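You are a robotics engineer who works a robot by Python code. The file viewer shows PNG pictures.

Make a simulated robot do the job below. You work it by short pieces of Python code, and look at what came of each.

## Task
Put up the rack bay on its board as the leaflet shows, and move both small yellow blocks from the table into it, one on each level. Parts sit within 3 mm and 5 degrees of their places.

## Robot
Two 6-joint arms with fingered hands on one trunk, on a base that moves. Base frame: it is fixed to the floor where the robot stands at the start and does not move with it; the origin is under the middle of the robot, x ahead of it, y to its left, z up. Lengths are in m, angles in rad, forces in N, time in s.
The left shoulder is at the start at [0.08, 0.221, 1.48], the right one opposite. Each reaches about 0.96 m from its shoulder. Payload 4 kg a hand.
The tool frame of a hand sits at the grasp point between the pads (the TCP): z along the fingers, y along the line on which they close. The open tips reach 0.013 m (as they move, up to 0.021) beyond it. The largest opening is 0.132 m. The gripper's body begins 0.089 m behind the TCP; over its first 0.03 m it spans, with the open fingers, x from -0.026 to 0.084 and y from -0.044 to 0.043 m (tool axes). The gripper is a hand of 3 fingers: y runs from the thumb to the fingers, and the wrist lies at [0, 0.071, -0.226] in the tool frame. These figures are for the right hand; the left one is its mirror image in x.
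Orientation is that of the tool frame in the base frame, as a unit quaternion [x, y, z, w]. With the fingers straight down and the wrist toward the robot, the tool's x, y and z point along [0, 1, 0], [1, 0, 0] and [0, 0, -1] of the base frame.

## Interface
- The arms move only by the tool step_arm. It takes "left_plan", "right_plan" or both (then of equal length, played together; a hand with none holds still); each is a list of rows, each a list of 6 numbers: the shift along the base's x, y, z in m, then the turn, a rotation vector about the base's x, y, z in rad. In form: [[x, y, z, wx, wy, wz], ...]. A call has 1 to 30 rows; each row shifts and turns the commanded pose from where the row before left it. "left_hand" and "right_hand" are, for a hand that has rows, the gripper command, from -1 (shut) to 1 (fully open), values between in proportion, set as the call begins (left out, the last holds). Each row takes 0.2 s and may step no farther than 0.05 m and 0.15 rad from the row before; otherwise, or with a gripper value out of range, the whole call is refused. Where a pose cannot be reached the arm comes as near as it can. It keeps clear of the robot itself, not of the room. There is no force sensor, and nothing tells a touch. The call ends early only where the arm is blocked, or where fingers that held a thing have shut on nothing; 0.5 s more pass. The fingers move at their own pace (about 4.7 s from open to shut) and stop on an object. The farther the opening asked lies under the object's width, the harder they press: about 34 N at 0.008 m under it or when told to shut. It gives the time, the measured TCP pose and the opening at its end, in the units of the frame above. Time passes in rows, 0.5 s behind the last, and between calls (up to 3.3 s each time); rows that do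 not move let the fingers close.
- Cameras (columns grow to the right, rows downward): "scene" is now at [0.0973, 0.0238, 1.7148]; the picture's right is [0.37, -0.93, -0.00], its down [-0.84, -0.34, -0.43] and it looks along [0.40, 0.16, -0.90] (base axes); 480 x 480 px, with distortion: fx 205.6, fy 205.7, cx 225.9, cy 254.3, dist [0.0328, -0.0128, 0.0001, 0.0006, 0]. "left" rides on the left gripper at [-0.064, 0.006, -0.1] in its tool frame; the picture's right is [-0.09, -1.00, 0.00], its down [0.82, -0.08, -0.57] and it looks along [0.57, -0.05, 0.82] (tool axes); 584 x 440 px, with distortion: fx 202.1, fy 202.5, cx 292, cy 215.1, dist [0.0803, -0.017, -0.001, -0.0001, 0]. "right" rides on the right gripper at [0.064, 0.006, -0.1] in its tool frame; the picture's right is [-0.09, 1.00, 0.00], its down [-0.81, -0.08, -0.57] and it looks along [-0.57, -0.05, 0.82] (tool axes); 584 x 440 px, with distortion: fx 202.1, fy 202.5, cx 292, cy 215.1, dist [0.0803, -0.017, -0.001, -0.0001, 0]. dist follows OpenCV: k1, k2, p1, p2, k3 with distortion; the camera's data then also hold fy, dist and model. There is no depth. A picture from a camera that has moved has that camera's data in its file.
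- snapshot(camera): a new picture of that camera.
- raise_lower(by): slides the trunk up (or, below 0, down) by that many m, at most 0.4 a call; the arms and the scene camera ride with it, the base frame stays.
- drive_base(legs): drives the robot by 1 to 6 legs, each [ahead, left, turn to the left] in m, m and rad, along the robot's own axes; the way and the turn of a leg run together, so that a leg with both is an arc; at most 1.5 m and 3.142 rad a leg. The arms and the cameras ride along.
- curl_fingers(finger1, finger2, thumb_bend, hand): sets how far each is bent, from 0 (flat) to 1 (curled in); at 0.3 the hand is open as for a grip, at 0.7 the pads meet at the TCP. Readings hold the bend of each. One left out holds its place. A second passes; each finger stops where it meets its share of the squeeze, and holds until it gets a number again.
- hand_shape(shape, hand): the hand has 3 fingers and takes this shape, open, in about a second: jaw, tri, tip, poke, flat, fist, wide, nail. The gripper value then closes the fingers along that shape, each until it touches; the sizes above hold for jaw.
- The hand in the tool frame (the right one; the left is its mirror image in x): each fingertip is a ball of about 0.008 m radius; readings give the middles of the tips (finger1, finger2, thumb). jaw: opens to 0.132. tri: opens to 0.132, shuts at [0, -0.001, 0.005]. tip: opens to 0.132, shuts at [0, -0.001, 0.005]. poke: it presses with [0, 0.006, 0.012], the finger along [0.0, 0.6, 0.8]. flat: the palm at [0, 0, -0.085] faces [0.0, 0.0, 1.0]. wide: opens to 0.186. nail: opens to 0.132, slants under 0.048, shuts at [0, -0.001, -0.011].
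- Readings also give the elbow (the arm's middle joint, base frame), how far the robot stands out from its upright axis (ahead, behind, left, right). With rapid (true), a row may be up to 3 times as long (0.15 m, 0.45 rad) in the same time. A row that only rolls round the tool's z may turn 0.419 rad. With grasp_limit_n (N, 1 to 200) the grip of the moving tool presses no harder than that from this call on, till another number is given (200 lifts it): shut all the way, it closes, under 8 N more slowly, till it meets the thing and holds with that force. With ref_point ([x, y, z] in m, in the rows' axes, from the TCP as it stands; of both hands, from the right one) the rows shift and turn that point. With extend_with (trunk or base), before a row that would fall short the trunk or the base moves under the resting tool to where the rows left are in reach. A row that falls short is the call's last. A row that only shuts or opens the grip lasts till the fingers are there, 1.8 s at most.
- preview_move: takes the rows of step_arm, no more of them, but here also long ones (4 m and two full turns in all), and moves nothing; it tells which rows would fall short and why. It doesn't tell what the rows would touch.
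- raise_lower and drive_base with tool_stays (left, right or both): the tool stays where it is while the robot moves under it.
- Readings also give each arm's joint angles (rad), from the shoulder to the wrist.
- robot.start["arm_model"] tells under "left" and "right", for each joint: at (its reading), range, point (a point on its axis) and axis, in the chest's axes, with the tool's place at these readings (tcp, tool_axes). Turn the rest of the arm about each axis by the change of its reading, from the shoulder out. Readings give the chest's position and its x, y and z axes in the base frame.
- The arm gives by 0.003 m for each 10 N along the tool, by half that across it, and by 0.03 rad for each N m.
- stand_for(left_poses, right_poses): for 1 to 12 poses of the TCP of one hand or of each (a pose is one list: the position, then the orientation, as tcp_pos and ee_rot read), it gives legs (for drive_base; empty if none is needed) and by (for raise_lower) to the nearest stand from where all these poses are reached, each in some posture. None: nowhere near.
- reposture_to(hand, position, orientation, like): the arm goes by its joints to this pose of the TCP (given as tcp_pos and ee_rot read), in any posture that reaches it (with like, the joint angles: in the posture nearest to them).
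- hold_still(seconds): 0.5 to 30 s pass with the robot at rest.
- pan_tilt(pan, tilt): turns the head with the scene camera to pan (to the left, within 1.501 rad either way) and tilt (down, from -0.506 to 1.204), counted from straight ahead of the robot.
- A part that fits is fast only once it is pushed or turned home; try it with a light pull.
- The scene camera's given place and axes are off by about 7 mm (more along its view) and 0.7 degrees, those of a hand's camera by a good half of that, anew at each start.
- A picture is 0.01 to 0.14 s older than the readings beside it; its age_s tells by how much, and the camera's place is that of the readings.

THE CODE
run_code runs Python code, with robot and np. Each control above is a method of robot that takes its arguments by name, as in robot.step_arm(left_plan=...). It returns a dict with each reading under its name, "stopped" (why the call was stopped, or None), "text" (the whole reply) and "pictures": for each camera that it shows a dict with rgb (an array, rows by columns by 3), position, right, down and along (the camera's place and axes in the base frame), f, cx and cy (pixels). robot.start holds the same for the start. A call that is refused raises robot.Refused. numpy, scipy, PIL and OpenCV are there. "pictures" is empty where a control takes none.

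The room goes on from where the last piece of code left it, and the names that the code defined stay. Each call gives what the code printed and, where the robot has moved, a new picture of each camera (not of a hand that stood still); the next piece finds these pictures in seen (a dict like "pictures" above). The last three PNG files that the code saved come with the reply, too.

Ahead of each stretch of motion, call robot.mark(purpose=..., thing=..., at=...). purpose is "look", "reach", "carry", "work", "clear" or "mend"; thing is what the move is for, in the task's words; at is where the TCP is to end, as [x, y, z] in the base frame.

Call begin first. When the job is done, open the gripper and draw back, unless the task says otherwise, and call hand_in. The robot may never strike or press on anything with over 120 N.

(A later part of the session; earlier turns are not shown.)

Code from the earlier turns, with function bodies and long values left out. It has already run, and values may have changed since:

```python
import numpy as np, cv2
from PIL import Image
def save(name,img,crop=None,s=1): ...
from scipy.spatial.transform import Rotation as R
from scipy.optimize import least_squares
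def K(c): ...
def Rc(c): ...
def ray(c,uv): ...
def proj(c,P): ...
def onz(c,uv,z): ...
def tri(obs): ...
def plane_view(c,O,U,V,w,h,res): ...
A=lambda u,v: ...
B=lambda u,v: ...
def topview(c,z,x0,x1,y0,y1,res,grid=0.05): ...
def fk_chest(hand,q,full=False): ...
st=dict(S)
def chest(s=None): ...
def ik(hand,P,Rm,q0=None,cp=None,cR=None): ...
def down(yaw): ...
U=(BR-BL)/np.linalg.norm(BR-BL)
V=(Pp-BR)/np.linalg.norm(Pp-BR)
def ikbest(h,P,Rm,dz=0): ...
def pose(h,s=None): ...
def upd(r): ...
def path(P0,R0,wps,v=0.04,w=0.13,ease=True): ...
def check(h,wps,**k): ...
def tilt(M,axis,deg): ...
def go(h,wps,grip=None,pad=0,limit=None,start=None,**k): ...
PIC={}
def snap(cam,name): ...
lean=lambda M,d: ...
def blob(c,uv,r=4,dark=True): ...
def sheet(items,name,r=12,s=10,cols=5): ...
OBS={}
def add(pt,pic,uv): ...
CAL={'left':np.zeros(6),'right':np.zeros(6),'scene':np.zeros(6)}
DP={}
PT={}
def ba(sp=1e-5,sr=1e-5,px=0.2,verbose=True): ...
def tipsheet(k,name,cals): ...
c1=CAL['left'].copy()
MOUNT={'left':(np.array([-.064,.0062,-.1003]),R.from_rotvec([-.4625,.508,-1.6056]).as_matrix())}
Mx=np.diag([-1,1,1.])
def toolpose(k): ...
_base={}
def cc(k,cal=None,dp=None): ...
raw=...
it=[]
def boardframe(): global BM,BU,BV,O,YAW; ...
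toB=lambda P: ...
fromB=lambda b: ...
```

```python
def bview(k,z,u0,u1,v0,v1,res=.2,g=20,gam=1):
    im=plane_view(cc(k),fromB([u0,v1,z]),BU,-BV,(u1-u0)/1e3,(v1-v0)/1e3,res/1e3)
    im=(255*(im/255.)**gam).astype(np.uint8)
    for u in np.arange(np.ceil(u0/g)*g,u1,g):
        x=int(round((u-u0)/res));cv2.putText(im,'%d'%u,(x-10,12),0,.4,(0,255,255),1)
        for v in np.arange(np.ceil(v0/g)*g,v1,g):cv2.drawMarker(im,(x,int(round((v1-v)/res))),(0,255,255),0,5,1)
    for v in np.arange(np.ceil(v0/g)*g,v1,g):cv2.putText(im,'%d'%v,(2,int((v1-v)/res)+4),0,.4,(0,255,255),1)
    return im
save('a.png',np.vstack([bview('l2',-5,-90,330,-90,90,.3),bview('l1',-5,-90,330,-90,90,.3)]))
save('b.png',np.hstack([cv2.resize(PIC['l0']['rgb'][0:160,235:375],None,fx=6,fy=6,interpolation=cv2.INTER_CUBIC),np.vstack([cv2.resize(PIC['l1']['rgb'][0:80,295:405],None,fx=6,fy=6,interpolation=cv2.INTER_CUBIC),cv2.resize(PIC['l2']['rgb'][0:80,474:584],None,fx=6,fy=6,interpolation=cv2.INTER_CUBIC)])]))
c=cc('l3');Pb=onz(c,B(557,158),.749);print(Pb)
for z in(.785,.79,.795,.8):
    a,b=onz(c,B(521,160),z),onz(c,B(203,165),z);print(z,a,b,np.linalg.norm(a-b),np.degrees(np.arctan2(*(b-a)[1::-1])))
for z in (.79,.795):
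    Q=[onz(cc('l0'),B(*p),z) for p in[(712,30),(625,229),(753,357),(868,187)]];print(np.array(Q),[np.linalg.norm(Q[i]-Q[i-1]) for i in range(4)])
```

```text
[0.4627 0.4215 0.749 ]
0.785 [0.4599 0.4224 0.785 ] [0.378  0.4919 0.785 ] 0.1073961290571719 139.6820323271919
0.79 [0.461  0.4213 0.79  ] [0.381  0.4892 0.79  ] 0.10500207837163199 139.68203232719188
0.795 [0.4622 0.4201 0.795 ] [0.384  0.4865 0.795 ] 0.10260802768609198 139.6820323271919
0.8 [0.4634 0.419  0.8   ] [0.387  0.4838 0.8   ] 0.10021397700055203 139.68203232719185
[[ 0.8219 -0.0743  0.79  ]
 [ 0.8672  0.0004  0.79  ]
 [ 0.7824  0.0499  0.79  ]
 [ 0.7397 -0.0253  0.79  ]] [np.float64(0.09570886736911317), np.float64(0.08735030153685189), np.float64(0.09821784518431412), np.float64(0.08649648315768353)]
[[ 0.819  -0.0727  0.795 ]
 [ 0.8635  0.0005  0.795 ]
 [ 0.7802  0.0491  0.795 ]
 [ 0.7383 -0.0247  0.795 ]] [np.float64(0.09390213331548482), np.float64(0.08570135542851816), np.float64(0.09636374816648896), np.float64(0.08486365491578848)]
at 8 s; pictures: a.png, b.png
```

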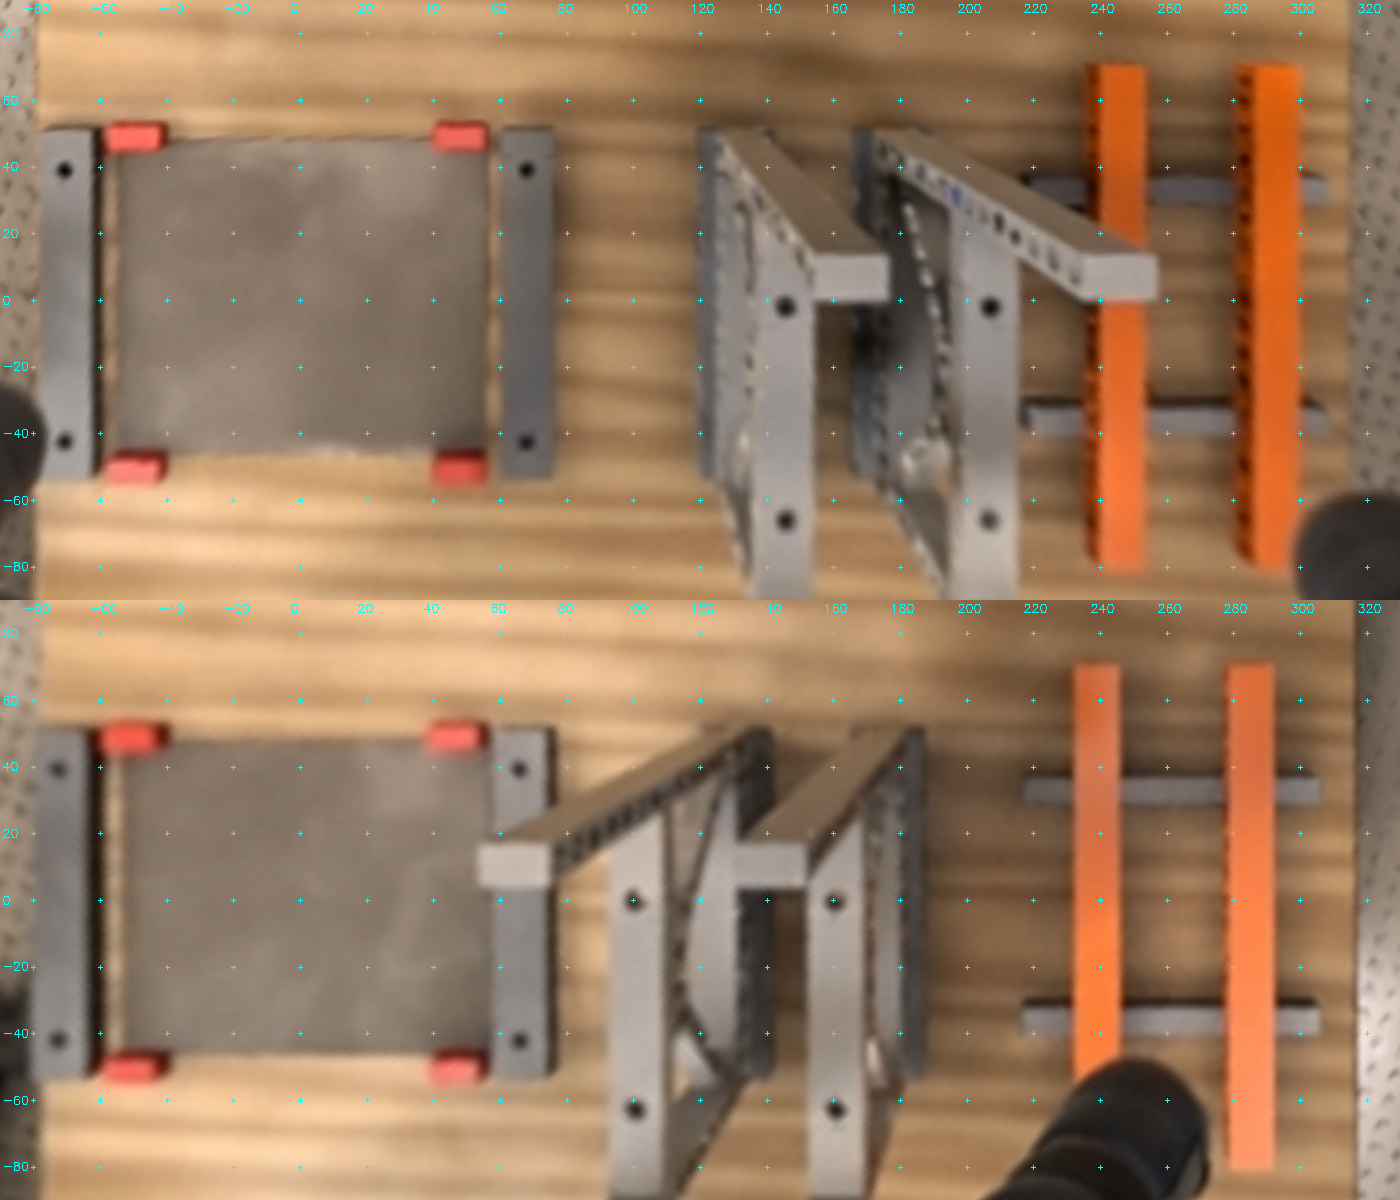

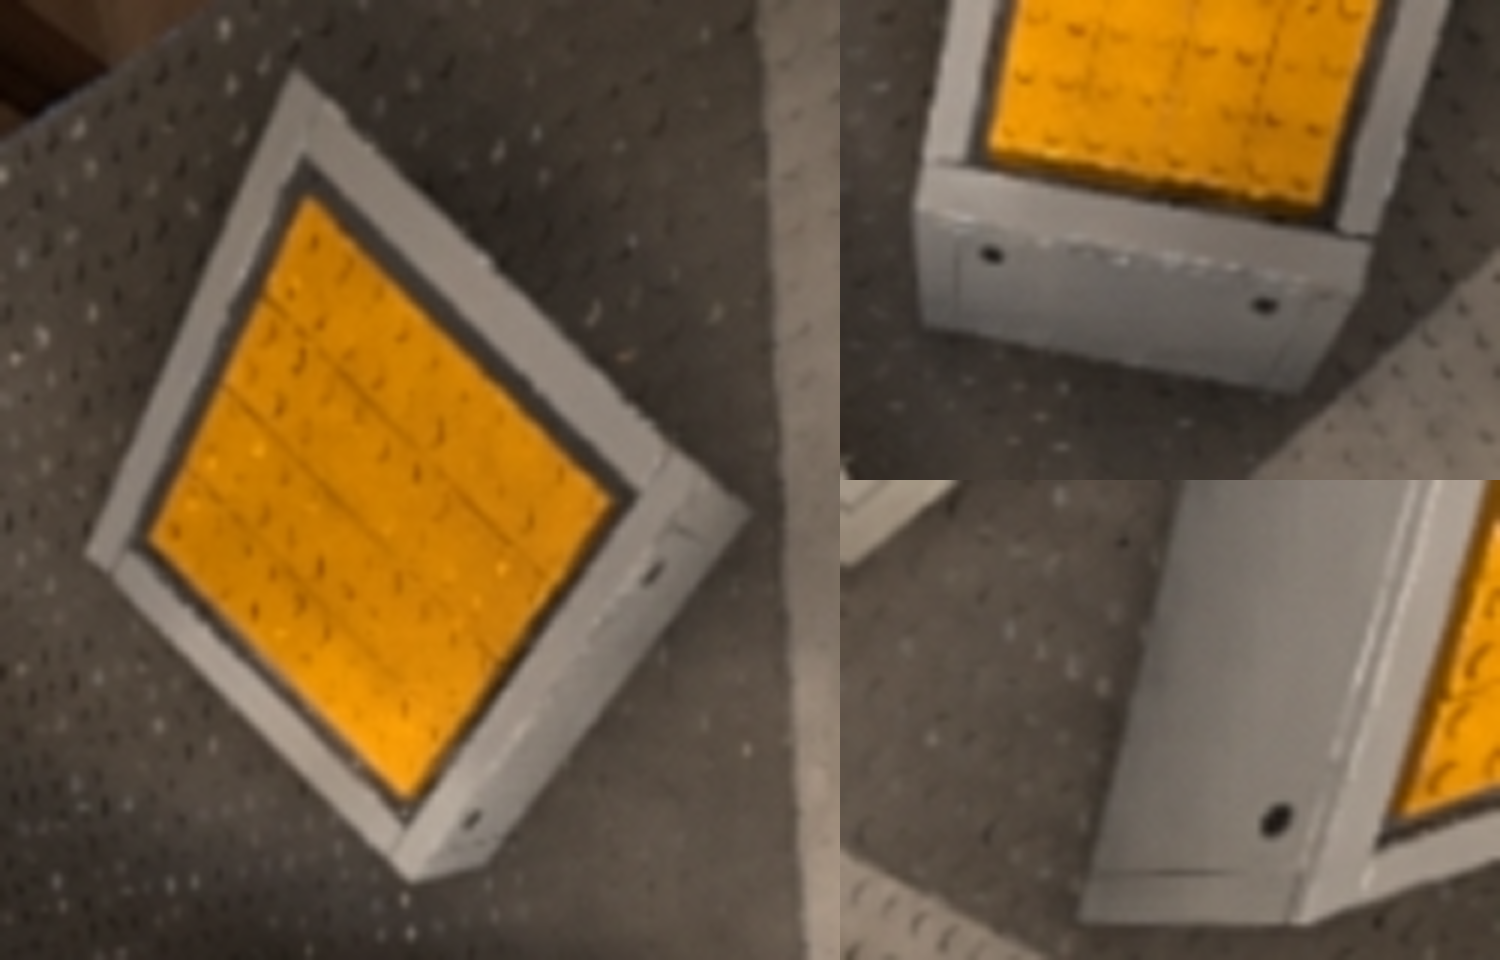

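```python
def tool_ray_x(k,uv,x):
    c=cc(k,None,np.zeros(6));p,m=toolpose(k);o=m.T@(c['position']-p);d=m.T@ray(c,uv);return o+d*(x-o[0])/d[0]
print(tool_ray_x('l3',B(1147,657),-.012),tool_ray_x('l3',B(1068,548),-.008),tool_ray_x('l3',B(312,552),-.024),tool_ray_x('l3',B(365,447),-.021))
robot.mark(purpose='reach',thing='small yellow block (lower level)',at=[0.449,0.488,0.78])
wps=[([.455,.43,.885],down(137)),([.449,.488,.845],down(139.7))]
check('left',wps+[([.449,.488,.775],None)])
go('left',wps);c=snap('left','l4');save('a.png',c['rgb'],None,2.5)
```

```text
[-0.012  -0.0577 -0.0467] [-0.008  -0.0671 -0.0129] [-0.024   0.0531 -0.0508] [-0.021   0.0663 -0.0183]
[0.469 0.321 0.91 ] [ 0.42 -0.01  0.    1.78  0.66 -1.54  1.94] 0.0
[0.466 0.34  0.909] [ 0.47  0.    0.    1.77  0.66 -1.55  1.92] 0.0
[0.462 0.376 0.902] [ 0.55  0.03  0.    1.72  0.68 -1.57  1.86] 0.0
[0.457 0.41  0.892] [ 0.63  0.06  0.    1.65  0.68 -1.57  1.8 ] 0.0
[0.453 0.444 0.88 ] [ 0.7   0.11  0.    1.56  0.69 -1.56  1.73] 0.0
[0.45  0.48  0.859] [ 0.77  0.16  0.    1.43  0.69 -1.53  1.65] 0.0
[0.449 0.488 0.833] [ 0.78  0.19  0.    1.32  0.7  -1.47  1.6 ] 0.0
[0.449 0.488 0.796] [ 0.78  0.21  0.    1.18  0.71 -1.38  1.52] 0.0
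[0.449 0.488 0.775] [ 0.78  0.23  0.    1.09  0.72 -1.32  1.47] 0.0
left at [0.4493 0.4889 0.8452] err mm [0.3 0.9 0.2] rot deg [-0.06 -0.41  0.35] w 0.1321 t 9.5
at 9 s; pictures: scene, left, a.png
```

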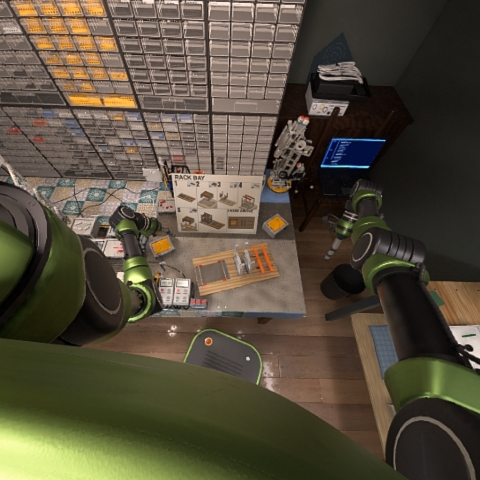

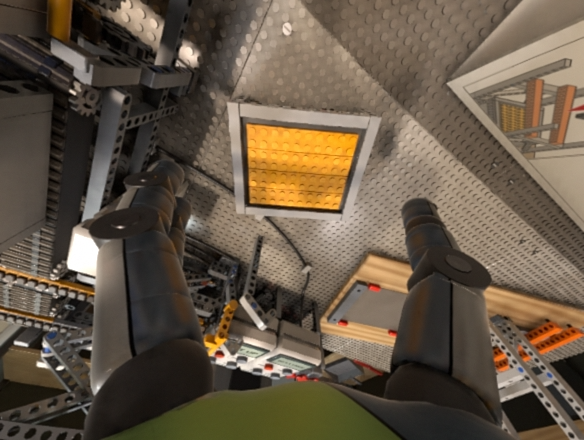

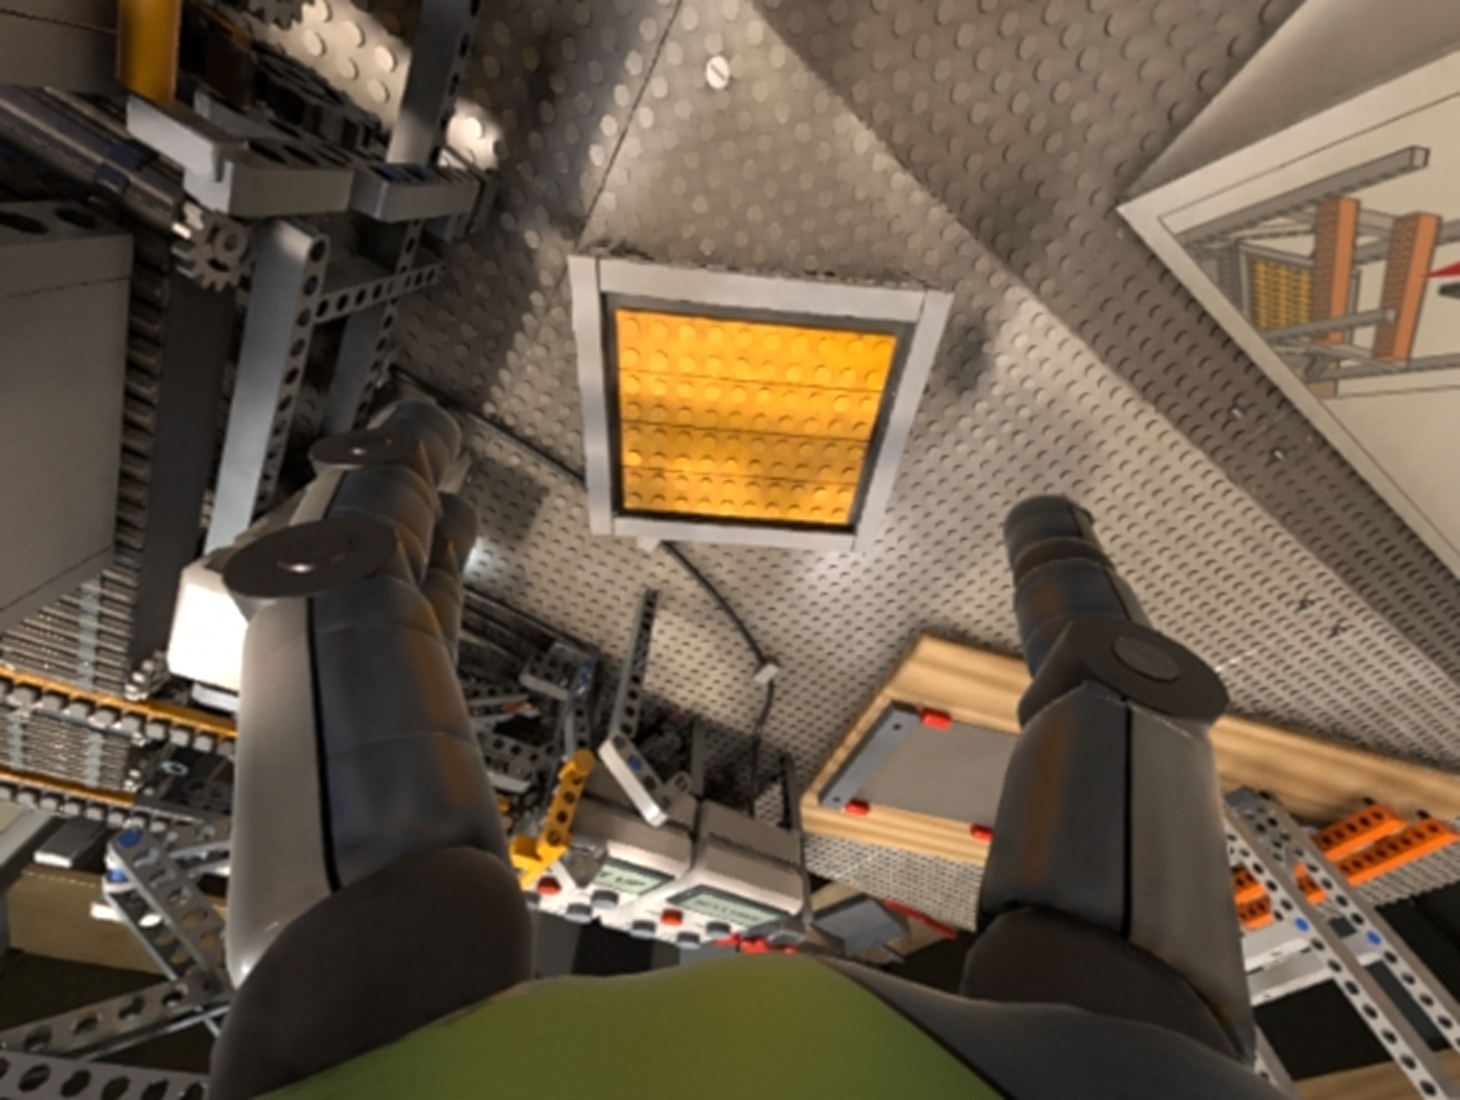

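```python
it=[]
for p,uv in {'hLf':(899,726),'hLn':(838,795)}.items():
    q=blob(PIC['l4'],B(*uv),3);add(p,'l4',q);it.append((p,PIC['l4'],q))
raw={'bLa':{'l3':(203,166),'l4':(591,533)},'bLb':{'l3':(521,161),'l4':(873,550)},'yLa':{'l3':(218,120),'l4':(625,510)},'yLb':{'l3':(473,113),'l4':(850,525)}}
for p,d in raw.items():
    for k,uv in d.items(): it.append((p+' '+k,PIC[k],B(*uv)))
for uv in[(568,255),(954,294)]:it.append(('far',PIC['l4'],B(*uv)))
sheet(it,'a.png',r=10,cols=6)
ba(.0005,.001,verbose=False);boardframe()
for p,d in raw.items(): print(p,*tri([(cc(k),B(*uv)) for k,uv in d.items()]))
for z in(.79,.793):
    Q=np.array([onz(cc('l4'),B(*p),z) for p in[(568,255),(954,294),(873,550),(591,533)]]);print(Q.mean(0),[round(np.linalg.norm(Q[i]-Q[i-1]),4) for i in range(4)],[round(np.degrees(np.arctan2(*(Q[i]-Q[i-1])[1::-1])),1) for i in range(4)])
save('b.png',plane_view(cc('l4'),onz(cc('l4'),B(1118,210),.751)+V*.12,U,-V,.14,.12,.00015))
```

```text
left cal mm/mrad [-1.8 -0.4 -0.9  7.5 -2.5  4.6] sd [1.  1.8 2.2 2.  1.9 1.9]
l0 [ 0.  -0.1 -0.2 -0.3 -0.2 -0.8]
l1 [-0.   0.2  0.   0.4  0.6  0.7]
l2 [ 0.   0.   0.2  0.  -0.4  0.1]
l3 [ 0.3 -0.1 -0.1 -0.1 -0.4  0.1]
l4 [-0.3  0.   0.1 -0.1  0.3 -0.3]
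cost 4.668575316462447
spacing 0.13619453437855675 0.08007313391065689
O [0.4245 0.2036 0.7663] yaw -53.75550463950551
bLa [0.3838 0.4882 0.7931] [array([ 0.3, -0.2]), array([-0.2,  0.2])]
bLb [0.4631 0.4212 0.7919] [array([ 0.6, -1.1]), array([-0.8,  0.7])]
yLa [0.4006 0.4886 0.7935] [array([ 0.2, -0.2]), array([-0.2,  0.2])]
yLb [0.462  0.4373 0.7934] [array([ 0.3, -0.6]), array([-0.4,  0.4])]
[0.4514 0.487  0.79  ] [np.float64(0.0886), np.float64(0.105), np.float64(0.0871), np.float64(0.1058)] [np.float64(49.5), np.float64(-40.2), np.float64(-130.0), np.float64(140.6)]
[0.452  0.4881 0.793 ] [np.float64(0.0869), np.float64(0.103), np.float64(0.0855), np.float64(0.1037)] [np.float64(49.5), np.float64(-40.2), np.float64(-130.0), np.float64(140.6)]
at 9 s; pictures: a.png, b.png
```

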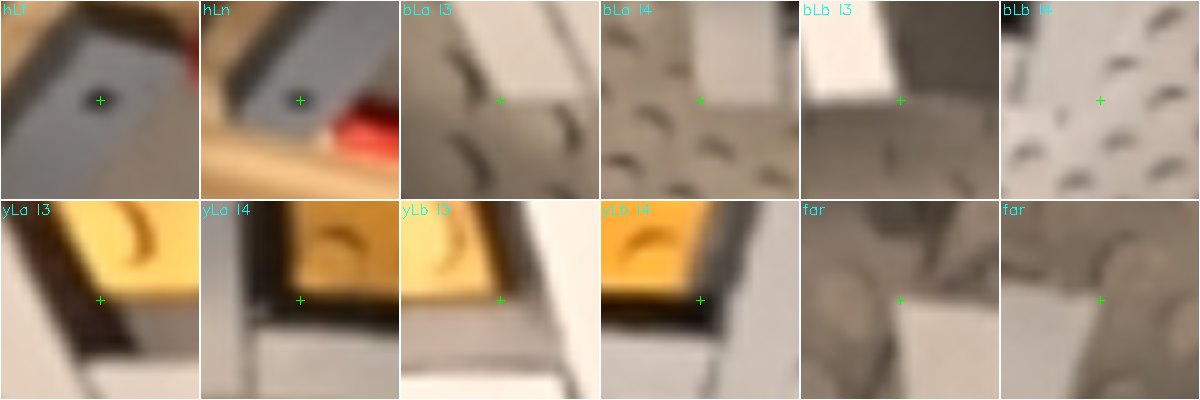

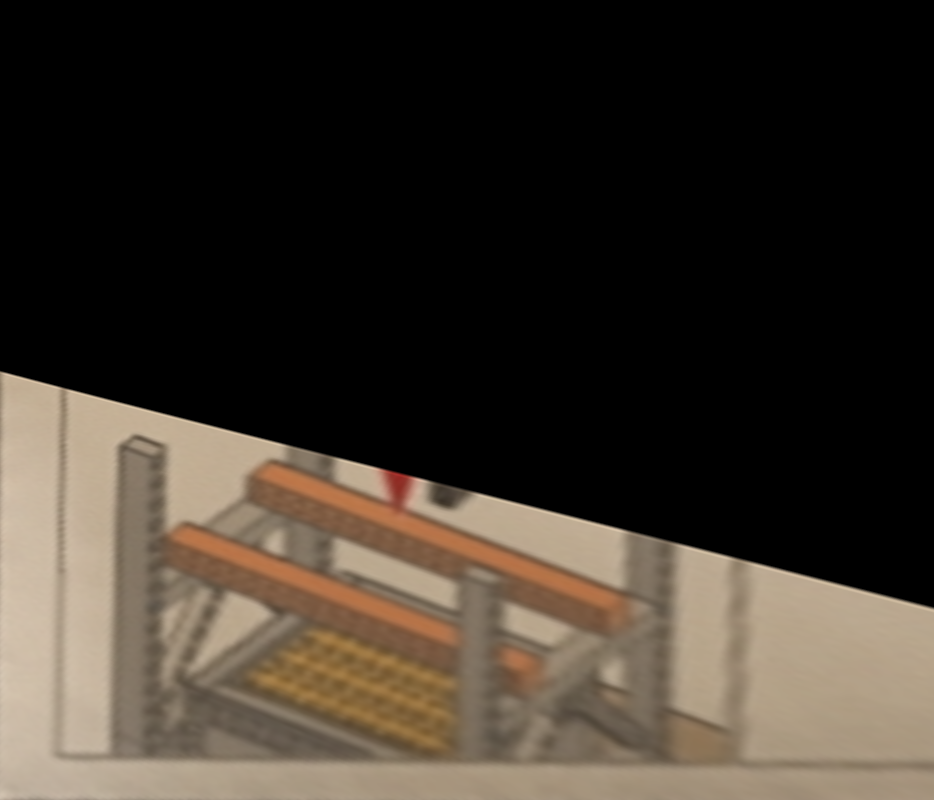

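```python
G=lambda w:float(np.clip(2*w/0.132-1,-1,1))
def grip(h,val,n=1,limit=None):
    a={h+'_plan':[[0]*6]*n,h+'_hand':val}
    if limit:a['grasp_limit_n']=limit
    r=upd(robot.step_arm(**a));print(r['stopped'],pose(h)[0],'w',st[h+'_gripper_width'],st[h+'_fingertips'],st[h+'_bend'],st['time_s']);return r
go('left',[([.4515,.488,.815],down(139.9)),([.452,.488,.785],None)],grip=G(.124),v=.025)
c=snap('left','l5');save('a.png',c['rgb'],None,2)
r=grip('left',-1,1,15);print(r['text'])
c=snap('left','l6');save('b.png',c['rgb'],None,2.5)
```

```text
left at [0.4522 0.4878 0.7854] err mm [ 0.2 -0.2  0.4] rot deg [-0.1  -0.05  0.  ] w 0.1232 t 10.9
None [0.4525 0.4875 0.7859] w 0.0982 [[-0.0118, 0.0596, 0.006], [0.012, 0.0586, 0.0055], [0.0002, -0.0556, 0.0044]] [0.39, 0.39, 0.42] 13.3
time_s: 13.3
left_tcp_pos: [0.4525, 0.4875, 0.7859]
left_ee_rot: [-0.422, 0.907, -0.001, 0.0]
left_gripper_width: 0.0982
left_shape: jaw
left_bend: [0.39, 0.39, 0.42]
left_fingertips: [[-0.0118, 0.0596, 0.006], [0.012, 0.0586, 0.0055], [0.0002, -0.0556, 0.0044]]
left_joint angles: [0.778, 0.211, 0.0, 1.152, 0.719, -1.353, 1.503]
left_elbow: [0.162, 0.3039, 1.1217]
right_tcp_pos: [0.6669, -0.2397, 0.9533]
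right_ee_rot: [0.707, 0.707, -0.001, -0.002]
right_gripper_width: 0.1319
right_shape: jaw
right_bend: [0.3, 0.3, 0.3]
right_fingertips: [[0.0121, 0.0737, 0.005], [-0.0118, 0.0745, 0.0048], [0.0, -0.0752, 0.0037]]
right_joint angles: [0.03, 0.991, 0.0, 0.323, -0.021, -2.011, -0.031]
right_elbow: [0.4134, -0.2336, 1.3043]
left joints allow a turn about the tool's z of: [4.887, -1.222]
trunk travel left (down, up): [-0.733, 0.107]
robot x, y, heading: [0.0001, -0.001, 0.0]
stands out: [0.795, 0.29, 0.597, 0.294]
chest position: [0.0038, 0.0009, 1.479]
chest axes: [[1.0, 0.0, -0.0031], [0.0, 1.0, -0.0007], [0.0031, 0.0007, 1.0]]
head pan, tilt: [0.382, 1.117]
at 13 s; pictures: scene, left, a.png, b.png
```

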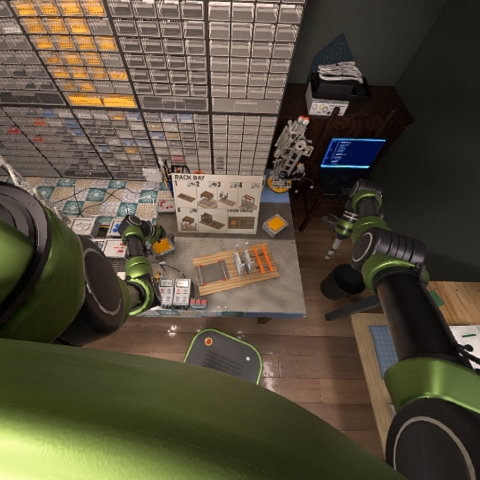

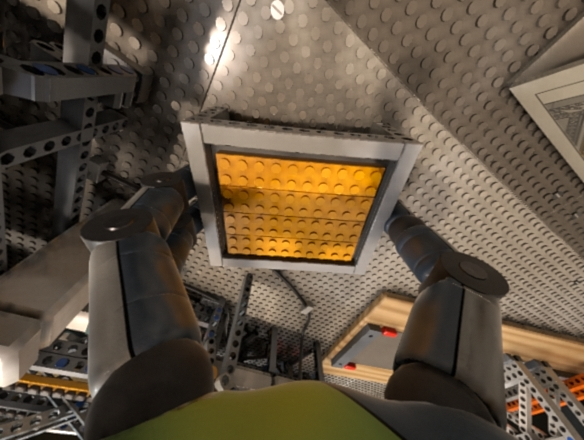

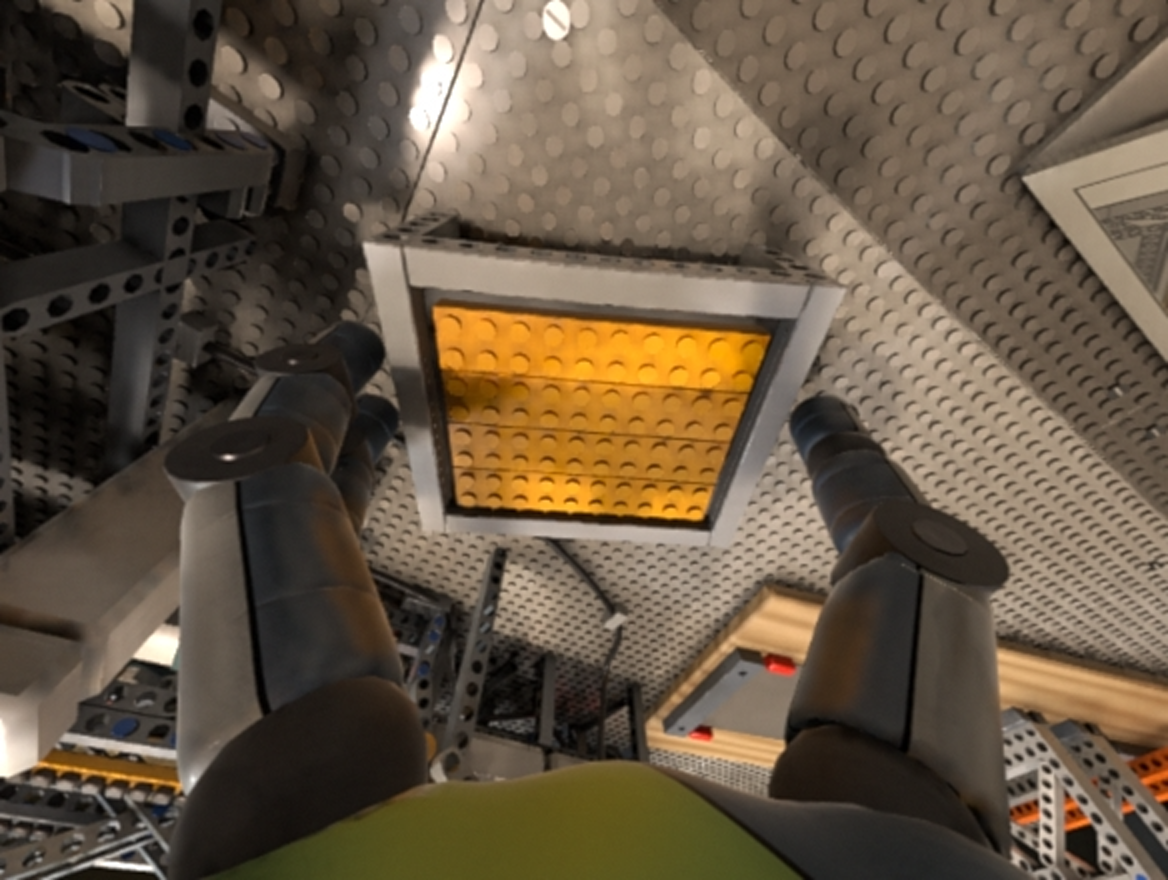

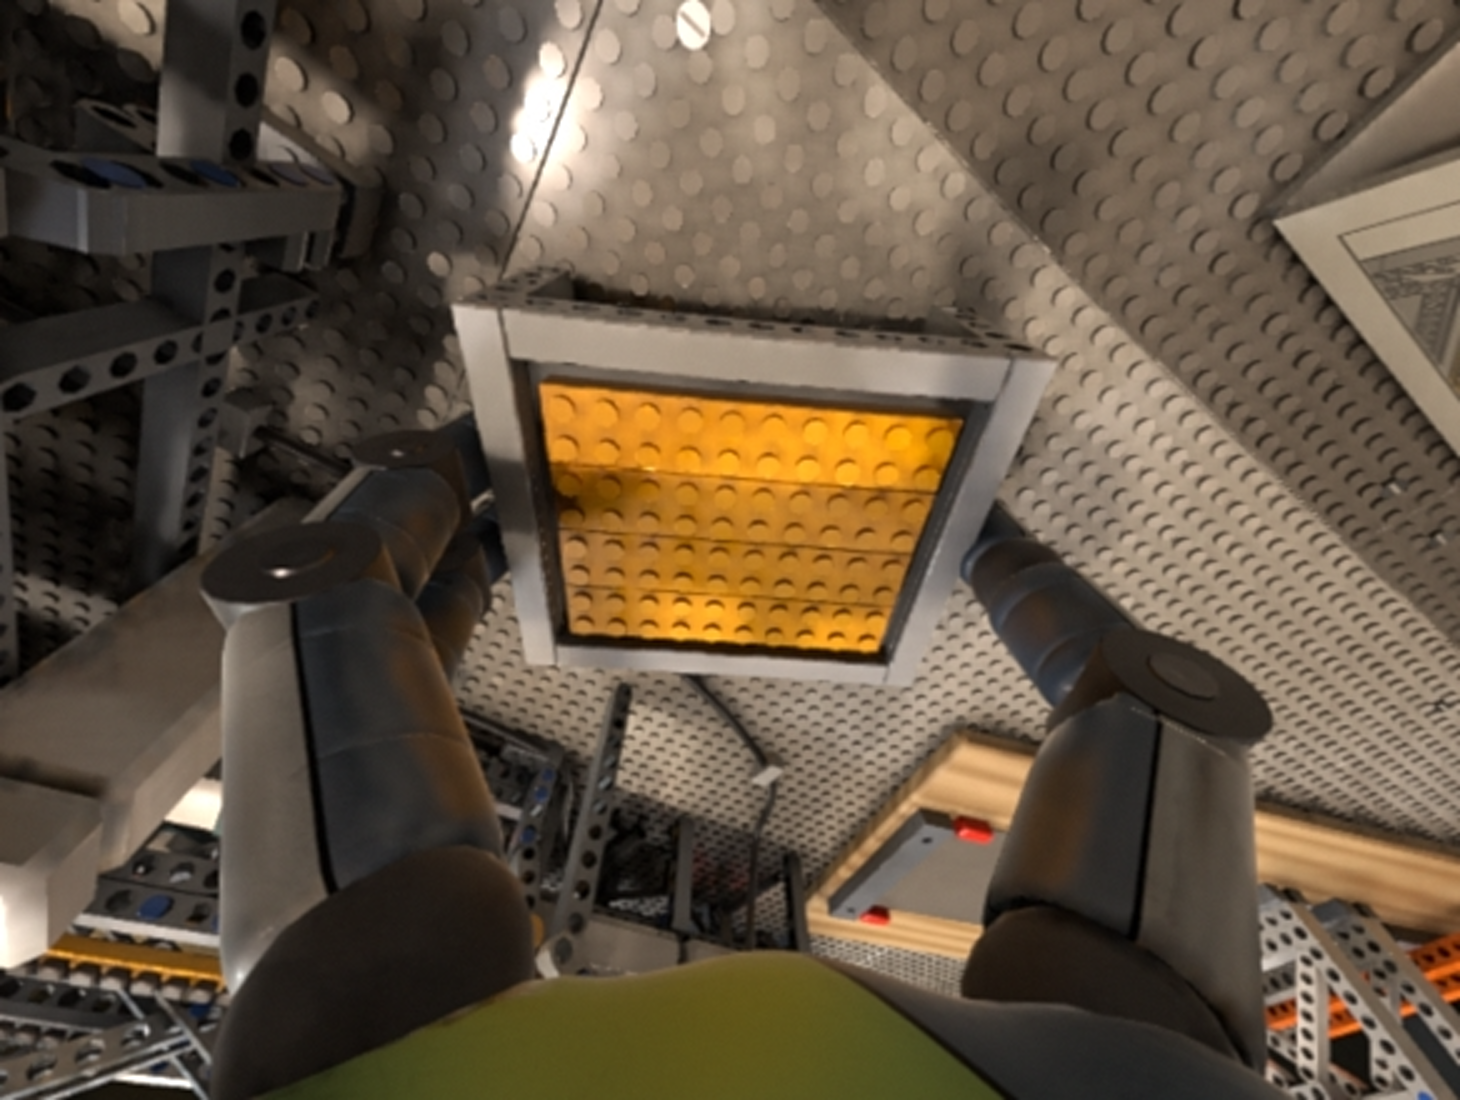

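```python
print(tri([(cc('l3'),B(412,345)),(cc('l4'),B(650,592)),(cc('l6'),B(622,688))]))
print(tri([(cc('l3'),B(275,400)),(cc('l4'),B(612,740))]))
# two-view height of the top
for a,b in[((568,255),(452,304)),((954,294),(1058,362)),((591,533),(526,664)),((873,550),(909,684)),((615,308),(541,381)),((896,336),(964,420)),((625,510),(569,634)),((850,525),(881,653))]:
    print(*tri([(cc('l4'),B(*a)),(cc('l6'),B(*b))]))
print(tri([(cc('l4'),B(717,72)),(cc('l6'),B(693,24))]))
print(toolpose('l6')[0])
```

```text
(array([0.3522, 0.4272, 0.7468]), [array([ 0.5, -0.5]), array([-0.3,  0.5]), array([-0.2, -0. ])])
(array([0.3518, 0.4307, 0.8319]), [array([ 0., -0.]), array([-0.,  0.])])
[0.4404 0.5544 0.7922] [array([-0. , -0.1]), array([0.1, 0.1])]
[0.5183 0.4897 0.798 ] [array([ 0.3, -0.4]), array([-0.6,  0.6])]
[0.3852 0.4885 0.7945] [array([0.3, 0.1]), array([-0.4, -0.1])]
[0.4645 0.4248 0.7961] [array([-0.1,  0. ]), array([ 0.2, -0. ])]
[0.4407 0.5377 0.788 ] [array([0.5, 0.5]), array([-0.8, -0.7])]
[0.5022 0.4889 0.798 ] [array([ 0.6, -0.5]), array([-1. ,  0.7])]
[0.4004 0.4885 0.7928] [array([-0.1, -0.1]), array([0.2, 0.1])]
[0.4629 0.438  0.7945] [array([ 0.3, -0.1]), array([-0.4,  0.1])]
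(array([0.4953, 0.5646, 0.7442]), [array([ 0.4, -0.5]), array([-0.6,  0.8])])
[0.453  0.4874 0.7856]
at 13 s; pictures: none, as the robot has not moved
```

```python
robot.mark(purpose='carry',thing='small yellow block (lower level)',at=[0.4245,0.2036,0.793])
go('left',[([.453,.486,.815],None),([.462,.44,.84],down(138)),([.452,.30,.84],down(130)),([O[0],O[1],.818],down(YAW+180))])
c=snap('left','l7');save('a.png',c['rgb'],None,2.5);print(st['left_fingertips'])
```

```text
left at [0.424  0.2023 0.8185] err mm [-0.5 -1.3  0.5] rot deg [0.07 0.14 0.01] w 0.0981 t 15.9
[[-0.0118, 0.0596, 0.006], [0.012, 0.0586, 0.0055], [0.0002, -0.0556, 0.0044]]
at 16 s; pictures: scene, left, a.png
```

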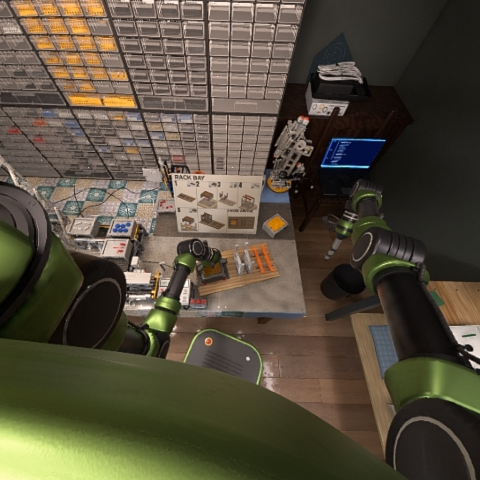

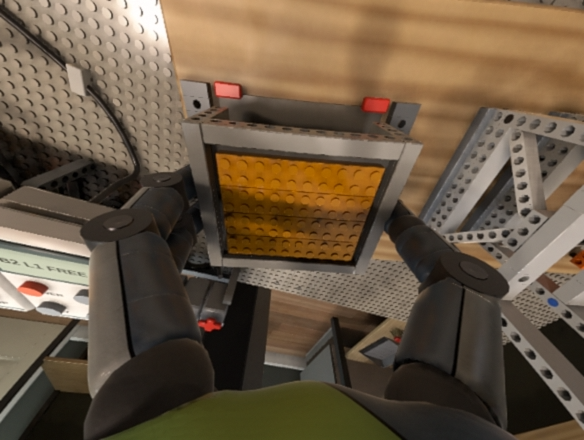

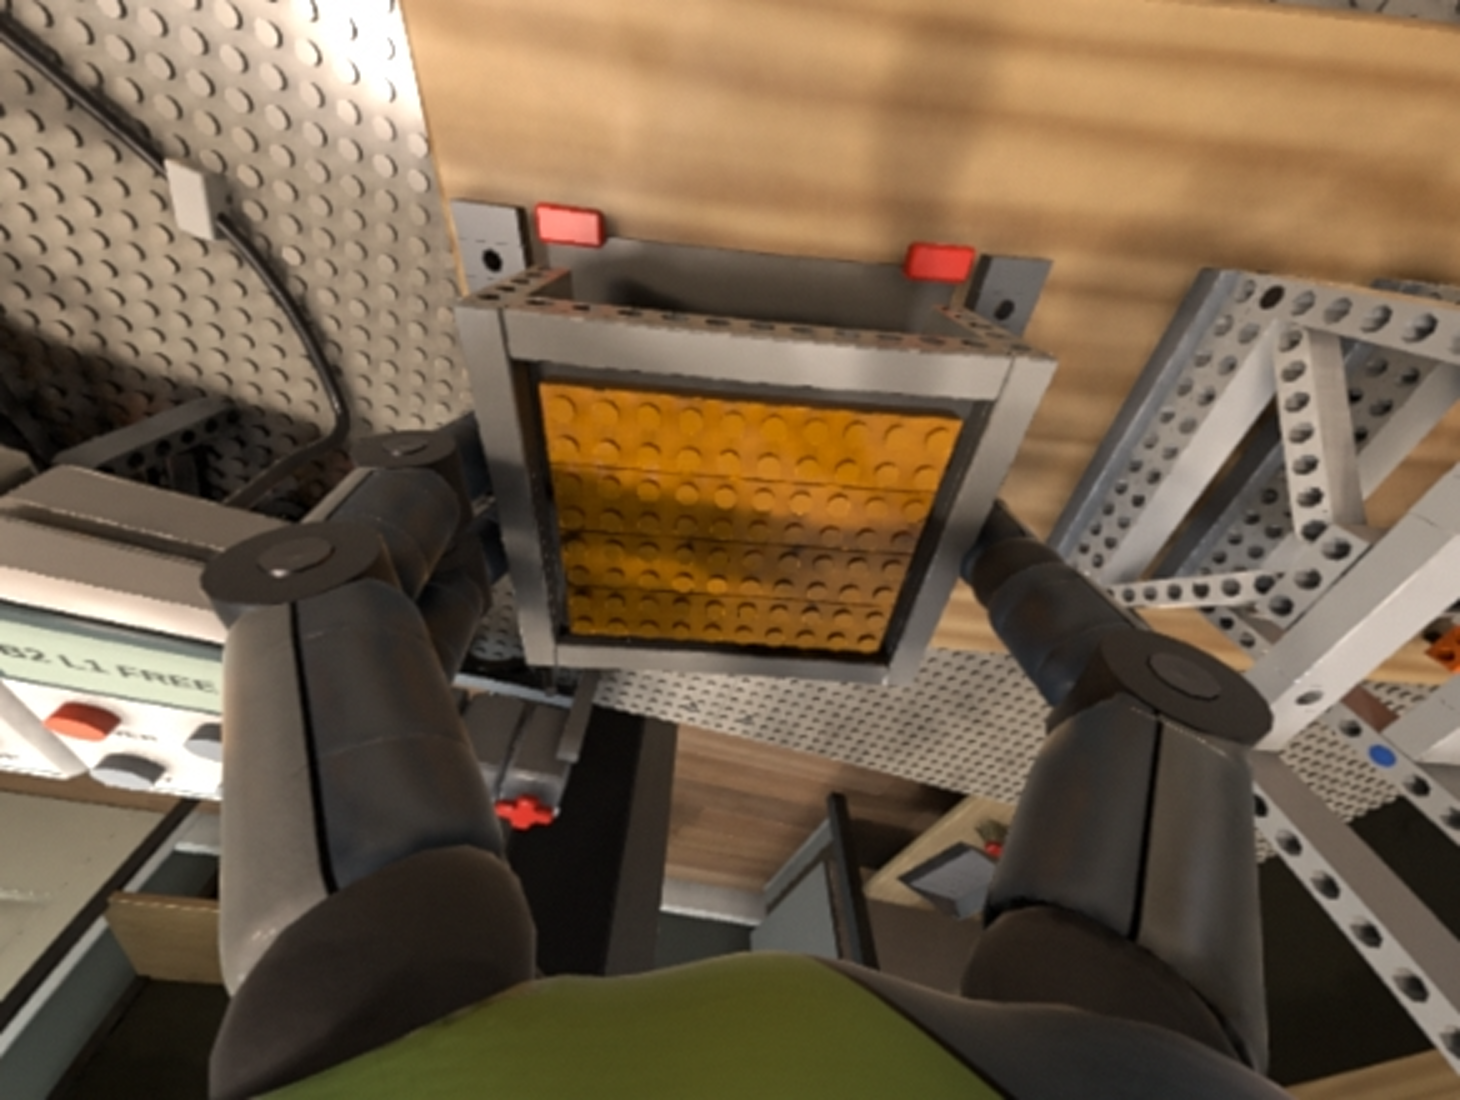

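```python
it=[]
for p,k,uv,r in [('hLf','l7',(491,260),8),('hRf','l7',(1004,308),8),('f1n','l7',(1308,697),7),('hLf','l6',(927,840),3)]:
    q=blob(PIC[k],B(*uv),r);it.append((p,PIC[k],q))
    if p!='f1n':add(p,k,q)
cor=[(456,306),(1058,362),(913,680),(527,664)]
for uv in cor+[(570,270),(940,307)]:it.append(('c',PIC['l7'],B(*uv)))
sheet(it,'a.png',r=10,cols=5)
ba(.0005,.001,verbose=False);boardframe()
c=cc('l7');zt=toolpose('l7')[0][2]+DP['l7'][2]
for dz in(.007,.009):
    Q=np.array([toB(onz(c,B(*p),zt+dz)) for p in cor]);print(Q.round(1),Q.mean(0))
    Q=np.array([toB(onz(c,B(*p),zt+dz)) for p in [(540,381),(963,420),(881,653),(569,634)]]);print(Q.round(1),Q.mean(0))
for p in[(570,270),(940,307)]:print(toB(onz(c,B(*p),zt-.036)))
print(toB(toolpose('l7')[0]),proj(c,PT['f1n']),it[2][2])
```

```text
left cal mm/mrad [-1.8 -0.5 -1.2  7.  -2.7  5.5] sd [1.  1.7 2.2 1.8 1.7 1.5]
l0 [ 0.  -0.1 -0.2 -0.4 -0.3 -1.1]
l1 [-0.   0.2  0.   0.3  0.6  0.7]
l2 [ 0.   0.   0.3  0.1 -0.3  0.1]
l3 [ 0.4 -0.2 -0.  -0.2 -0.5  0.1]
l4 [-0.1 -0.1  0.2 -0.3  0.1 -0. ]
l6 [-0.3  0.1  0.   0.   0.2 -0.4]
l7 [ 0.   0.1 -0.3  0.1  0.   0.2]
cost 5.921052481359406
spacing 0.13612930046226823 0.08001485463193414
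O [0.4247 0.2037 0.7669] yaw -53.822571369039686
[[-52.6  41.5  57.9]
 [ 51.8  41.4  57.9]
 [ 51.5 -44.2  57.9]
 [-53.4 -47.   57.9]] [-0.6681 -2.0727 57.9053]
[[-40.6  30.4  57.9]
 [ 39.2  29.9  57.9]
 [ 40.3 -34.6  57.9]
 [-41.4 -34.9  57.9]] [-0.6179 -2.3176 57.9053]
[[-51.6  41.9  59.9]
 [ 50.5  41.9  59.9]
 [ 50.3 -41.9  59.9]
 [-52.5 -44.6  59.9]] [-0.8302 -0.6805 59.9053]
[[-39.9  31.1  59.9]
 [ 38.2  30.6  59.9]
 [ 39.3 -32.6  59.9]
 [-40.7 -32.8  59.9]] [-0.7811 -0.9202 59.9053]
[-44.6678  42.2474  14.9053]
[45.0492 42.0577 14.9053]
[-0.2226 -1.6189 51.2073] [[523.132  279.1746]] [522.3317 279.0757]
at 16 s; pictures: a.png
```

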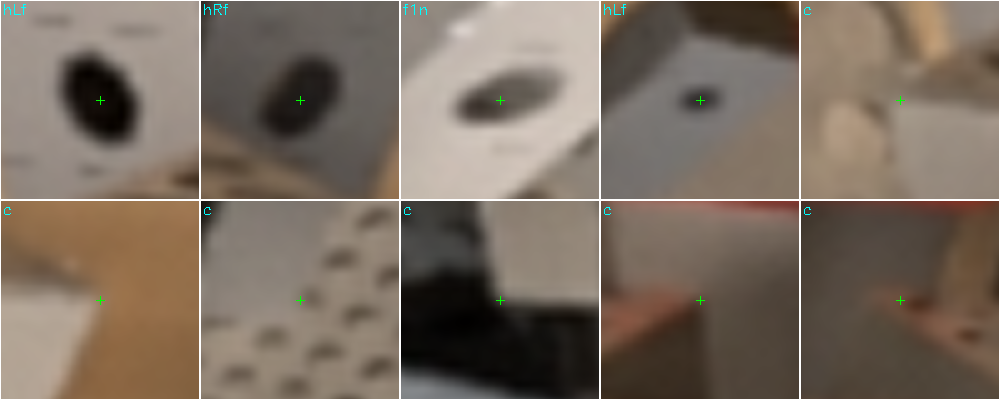

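```python
def rel(h,ds,rot=None,**k):
    # ds: list of cumulative board-frame shifts in mm; rot: board-frame rotation vector in deg, done by the first point
    p,m=pose(h);M=m if rot is None else R.from_rotvec(BM@np.radians(rot)).as_matrix()@m
    return go(h,[(p+BM@np.array(d,float)/1e3,M) for d in ds],**k)
rel('left',[(0.6,1.0,-8),(0.6,1.0,-24.5)],v=.008)
c=snap('left','l8');save('a.png',c['rgb'],None,2.5);print(st['left_fingertips'],toolpose('l8')[0],toolpose('l7')[0])
```

```text
left at [0.4259 0.2032 0.7979] err mm [0.7 0.8 3.9] rot deg [ 0.11 -0.33  0.11] w 0.0968 t 17.2
[[-0.0116, 0.0591, 0.0052], [0.012, 0.059, 0.0051], [0.0002, -0.0556, 0.0044]] [0.4264 0.2034 0.7978] [0.4232 0.2029 0.8181]
at 17 s; pictures: scene, left, a.png
```

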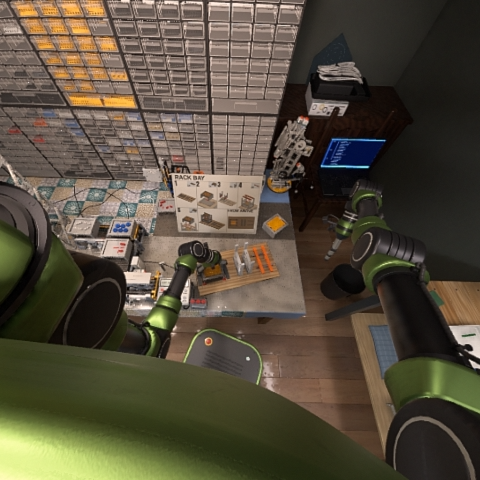

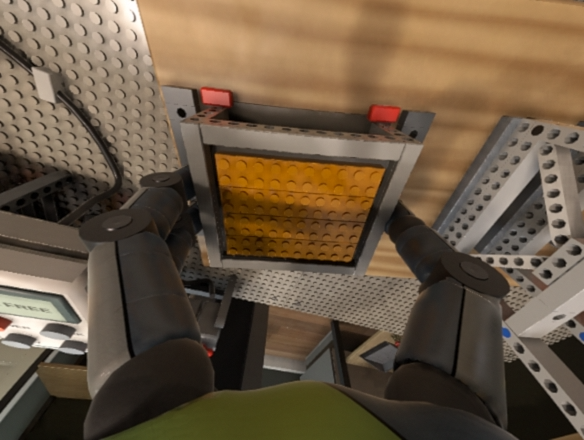

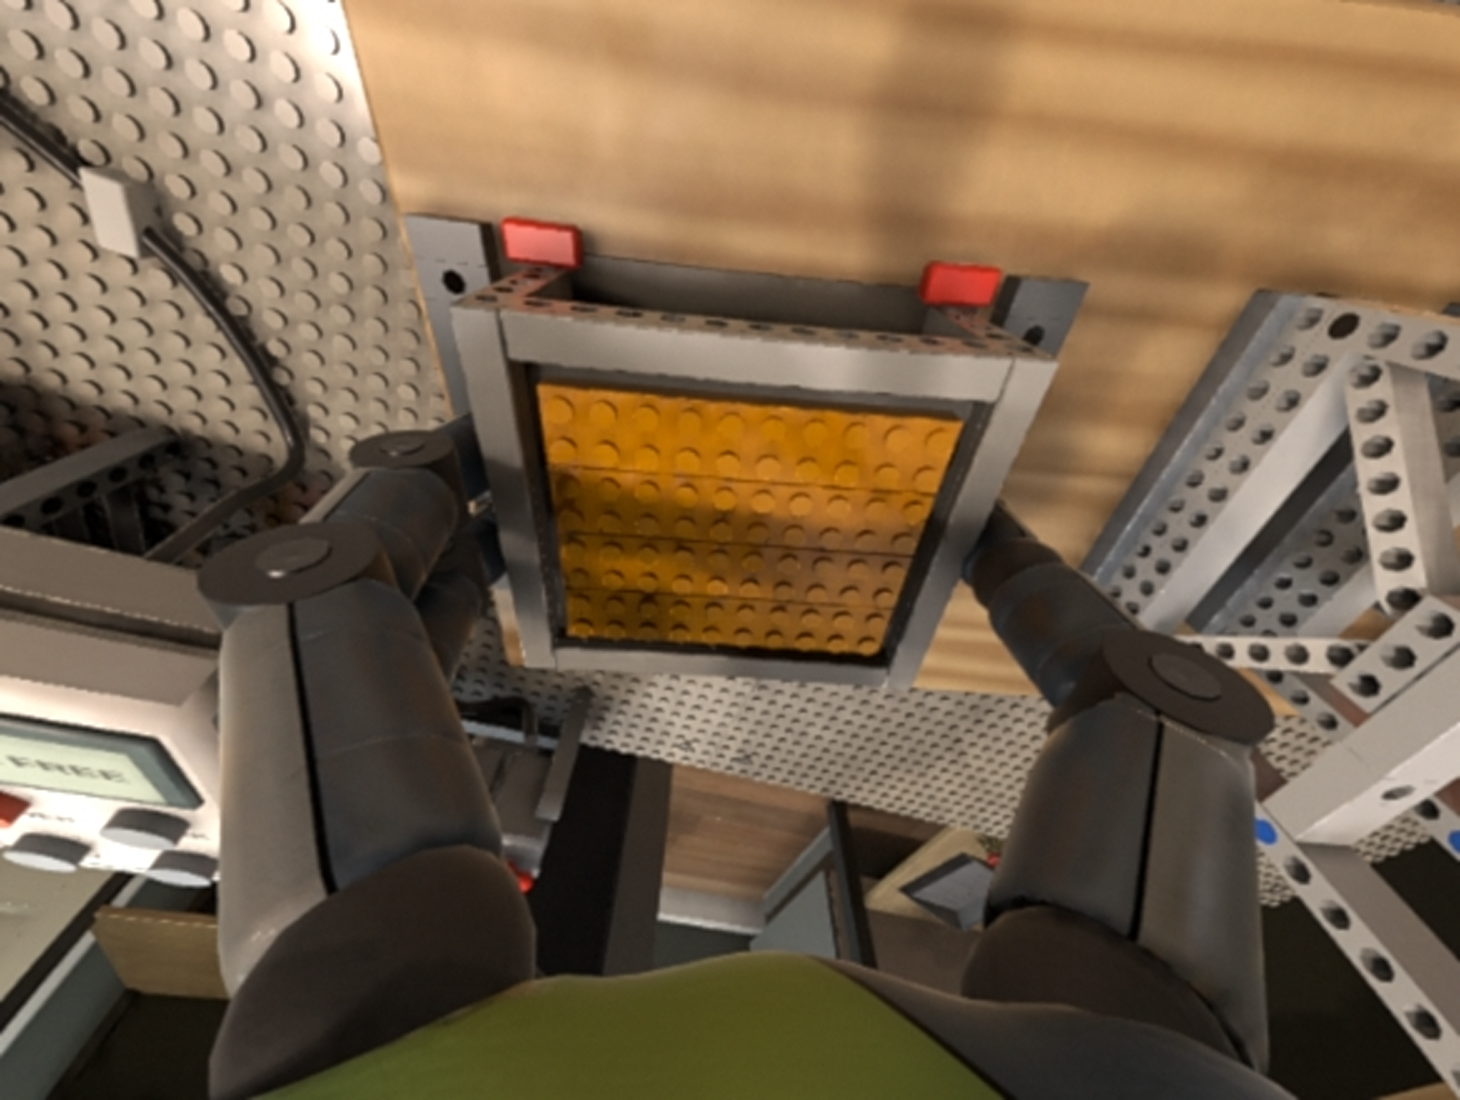

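```python
def crop(k,box,s=8,gam=.7):
    im=PIC[k]['rgb'][box[1]:box[3],box[0]:box[2]];im=cv2.resize(im,None,fx=s,fy=s,interpolation=cv2.INTER_CUBIC);im=(255*(im/255.)**gam).astype(np.uint8)
    for x in range((box[0]//10+1)*10,box[2],10):
        X=int((x-box[0]+.5)*s);cv2.line(im,(X,0),(X,6),(0,255,255),1);cv2.putText(im,str(x),(X-12,18),0,.4,(0,255,255),1)
    for y in range((box[1]//10+1)*10,box[3],10):
        Y=int((y-box[1]+.5)*s);cv2.line(im,(0,Y),(6,Y),(0,255,255),1);cv2.putText(im,str(y),(8,Y+4),0,.4,(0,255,255),1)
    return im
save('a.png',np.vstack([np.hstack([crop(k,(175,75,250,135),9),crop(k,(355,90,430,150),9)]) for k in('l7','l8')]))
for n,d in {'redLf':{'l1':(635,740),'l2':(469,273),'l3':(754,467),'l4':(935,719),'l7':(568,226),'l6':(973,831)},'redRf':{'l1':(704,650),'l2':(654,294),'l3':(926,496),'l7':(941,264)},'leafBL':{'l4':(1118,210),'l6':(1275,220)},'mark':{'l3':(1118,250),'l4':(1237,410),'l6':(1394,487)},'mark2':{'l3':(1170,286),'l4':(1278,453),'l6':(1437,539)},'cable':{'l2':(357,380),'l3':(597,540),'l7':(343,435)}}.items():
    P,e=tri([(cc(k),B(*uv)) for k,uv in d.items()]);print(n,P,toB(P).round(1),e)
```

```text
redLf [0.436  0.2718 0.7641] [-48.3  49.4  -2.8] [array([-0.3, -0.3]), array([-0. ,  0.4]), array([-0.2,  0.2]), array([-0.1,  0.1]), array([ 0.7, -0.2]), array([-0.1,  0.1])]
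redRf [0.4933 0.1936 0.7646] [48.6 49.5 -2.3] [array([-0.1, -0.1]), array([0.2, 0.1]), array([-0.3,  0.2]), array([ 0.3, -0.3])]
leafBL [0.579  0.4646 0.7498] [-119.5  278.6  -17.1] [array([ 0.3, -0.7]), array([-0.6,  1. ])]
mark [0.7044 0.1758 0.5818] [ 187.6  209.3 -185.1] [array([ 10.5, -26.8]), array([ 5.7, 16.8]), array([-26.3,   1.5])]
mark2 [0.7151 0.1337 0.5955] [ 227.9  193.2 -171.4] [array([ 11.1, -24.4]), array([ 5.4, 16.3]), array([-25.3,  -0.2])]
cable [0.334  0.2977 0.7578] [-129.5  -17.7   -9.1] [array([-0.3,  1.2]), array([ 0.8, -0.9]), array([-1. , -0.5])]
at 17 s; pictures: a.png
```

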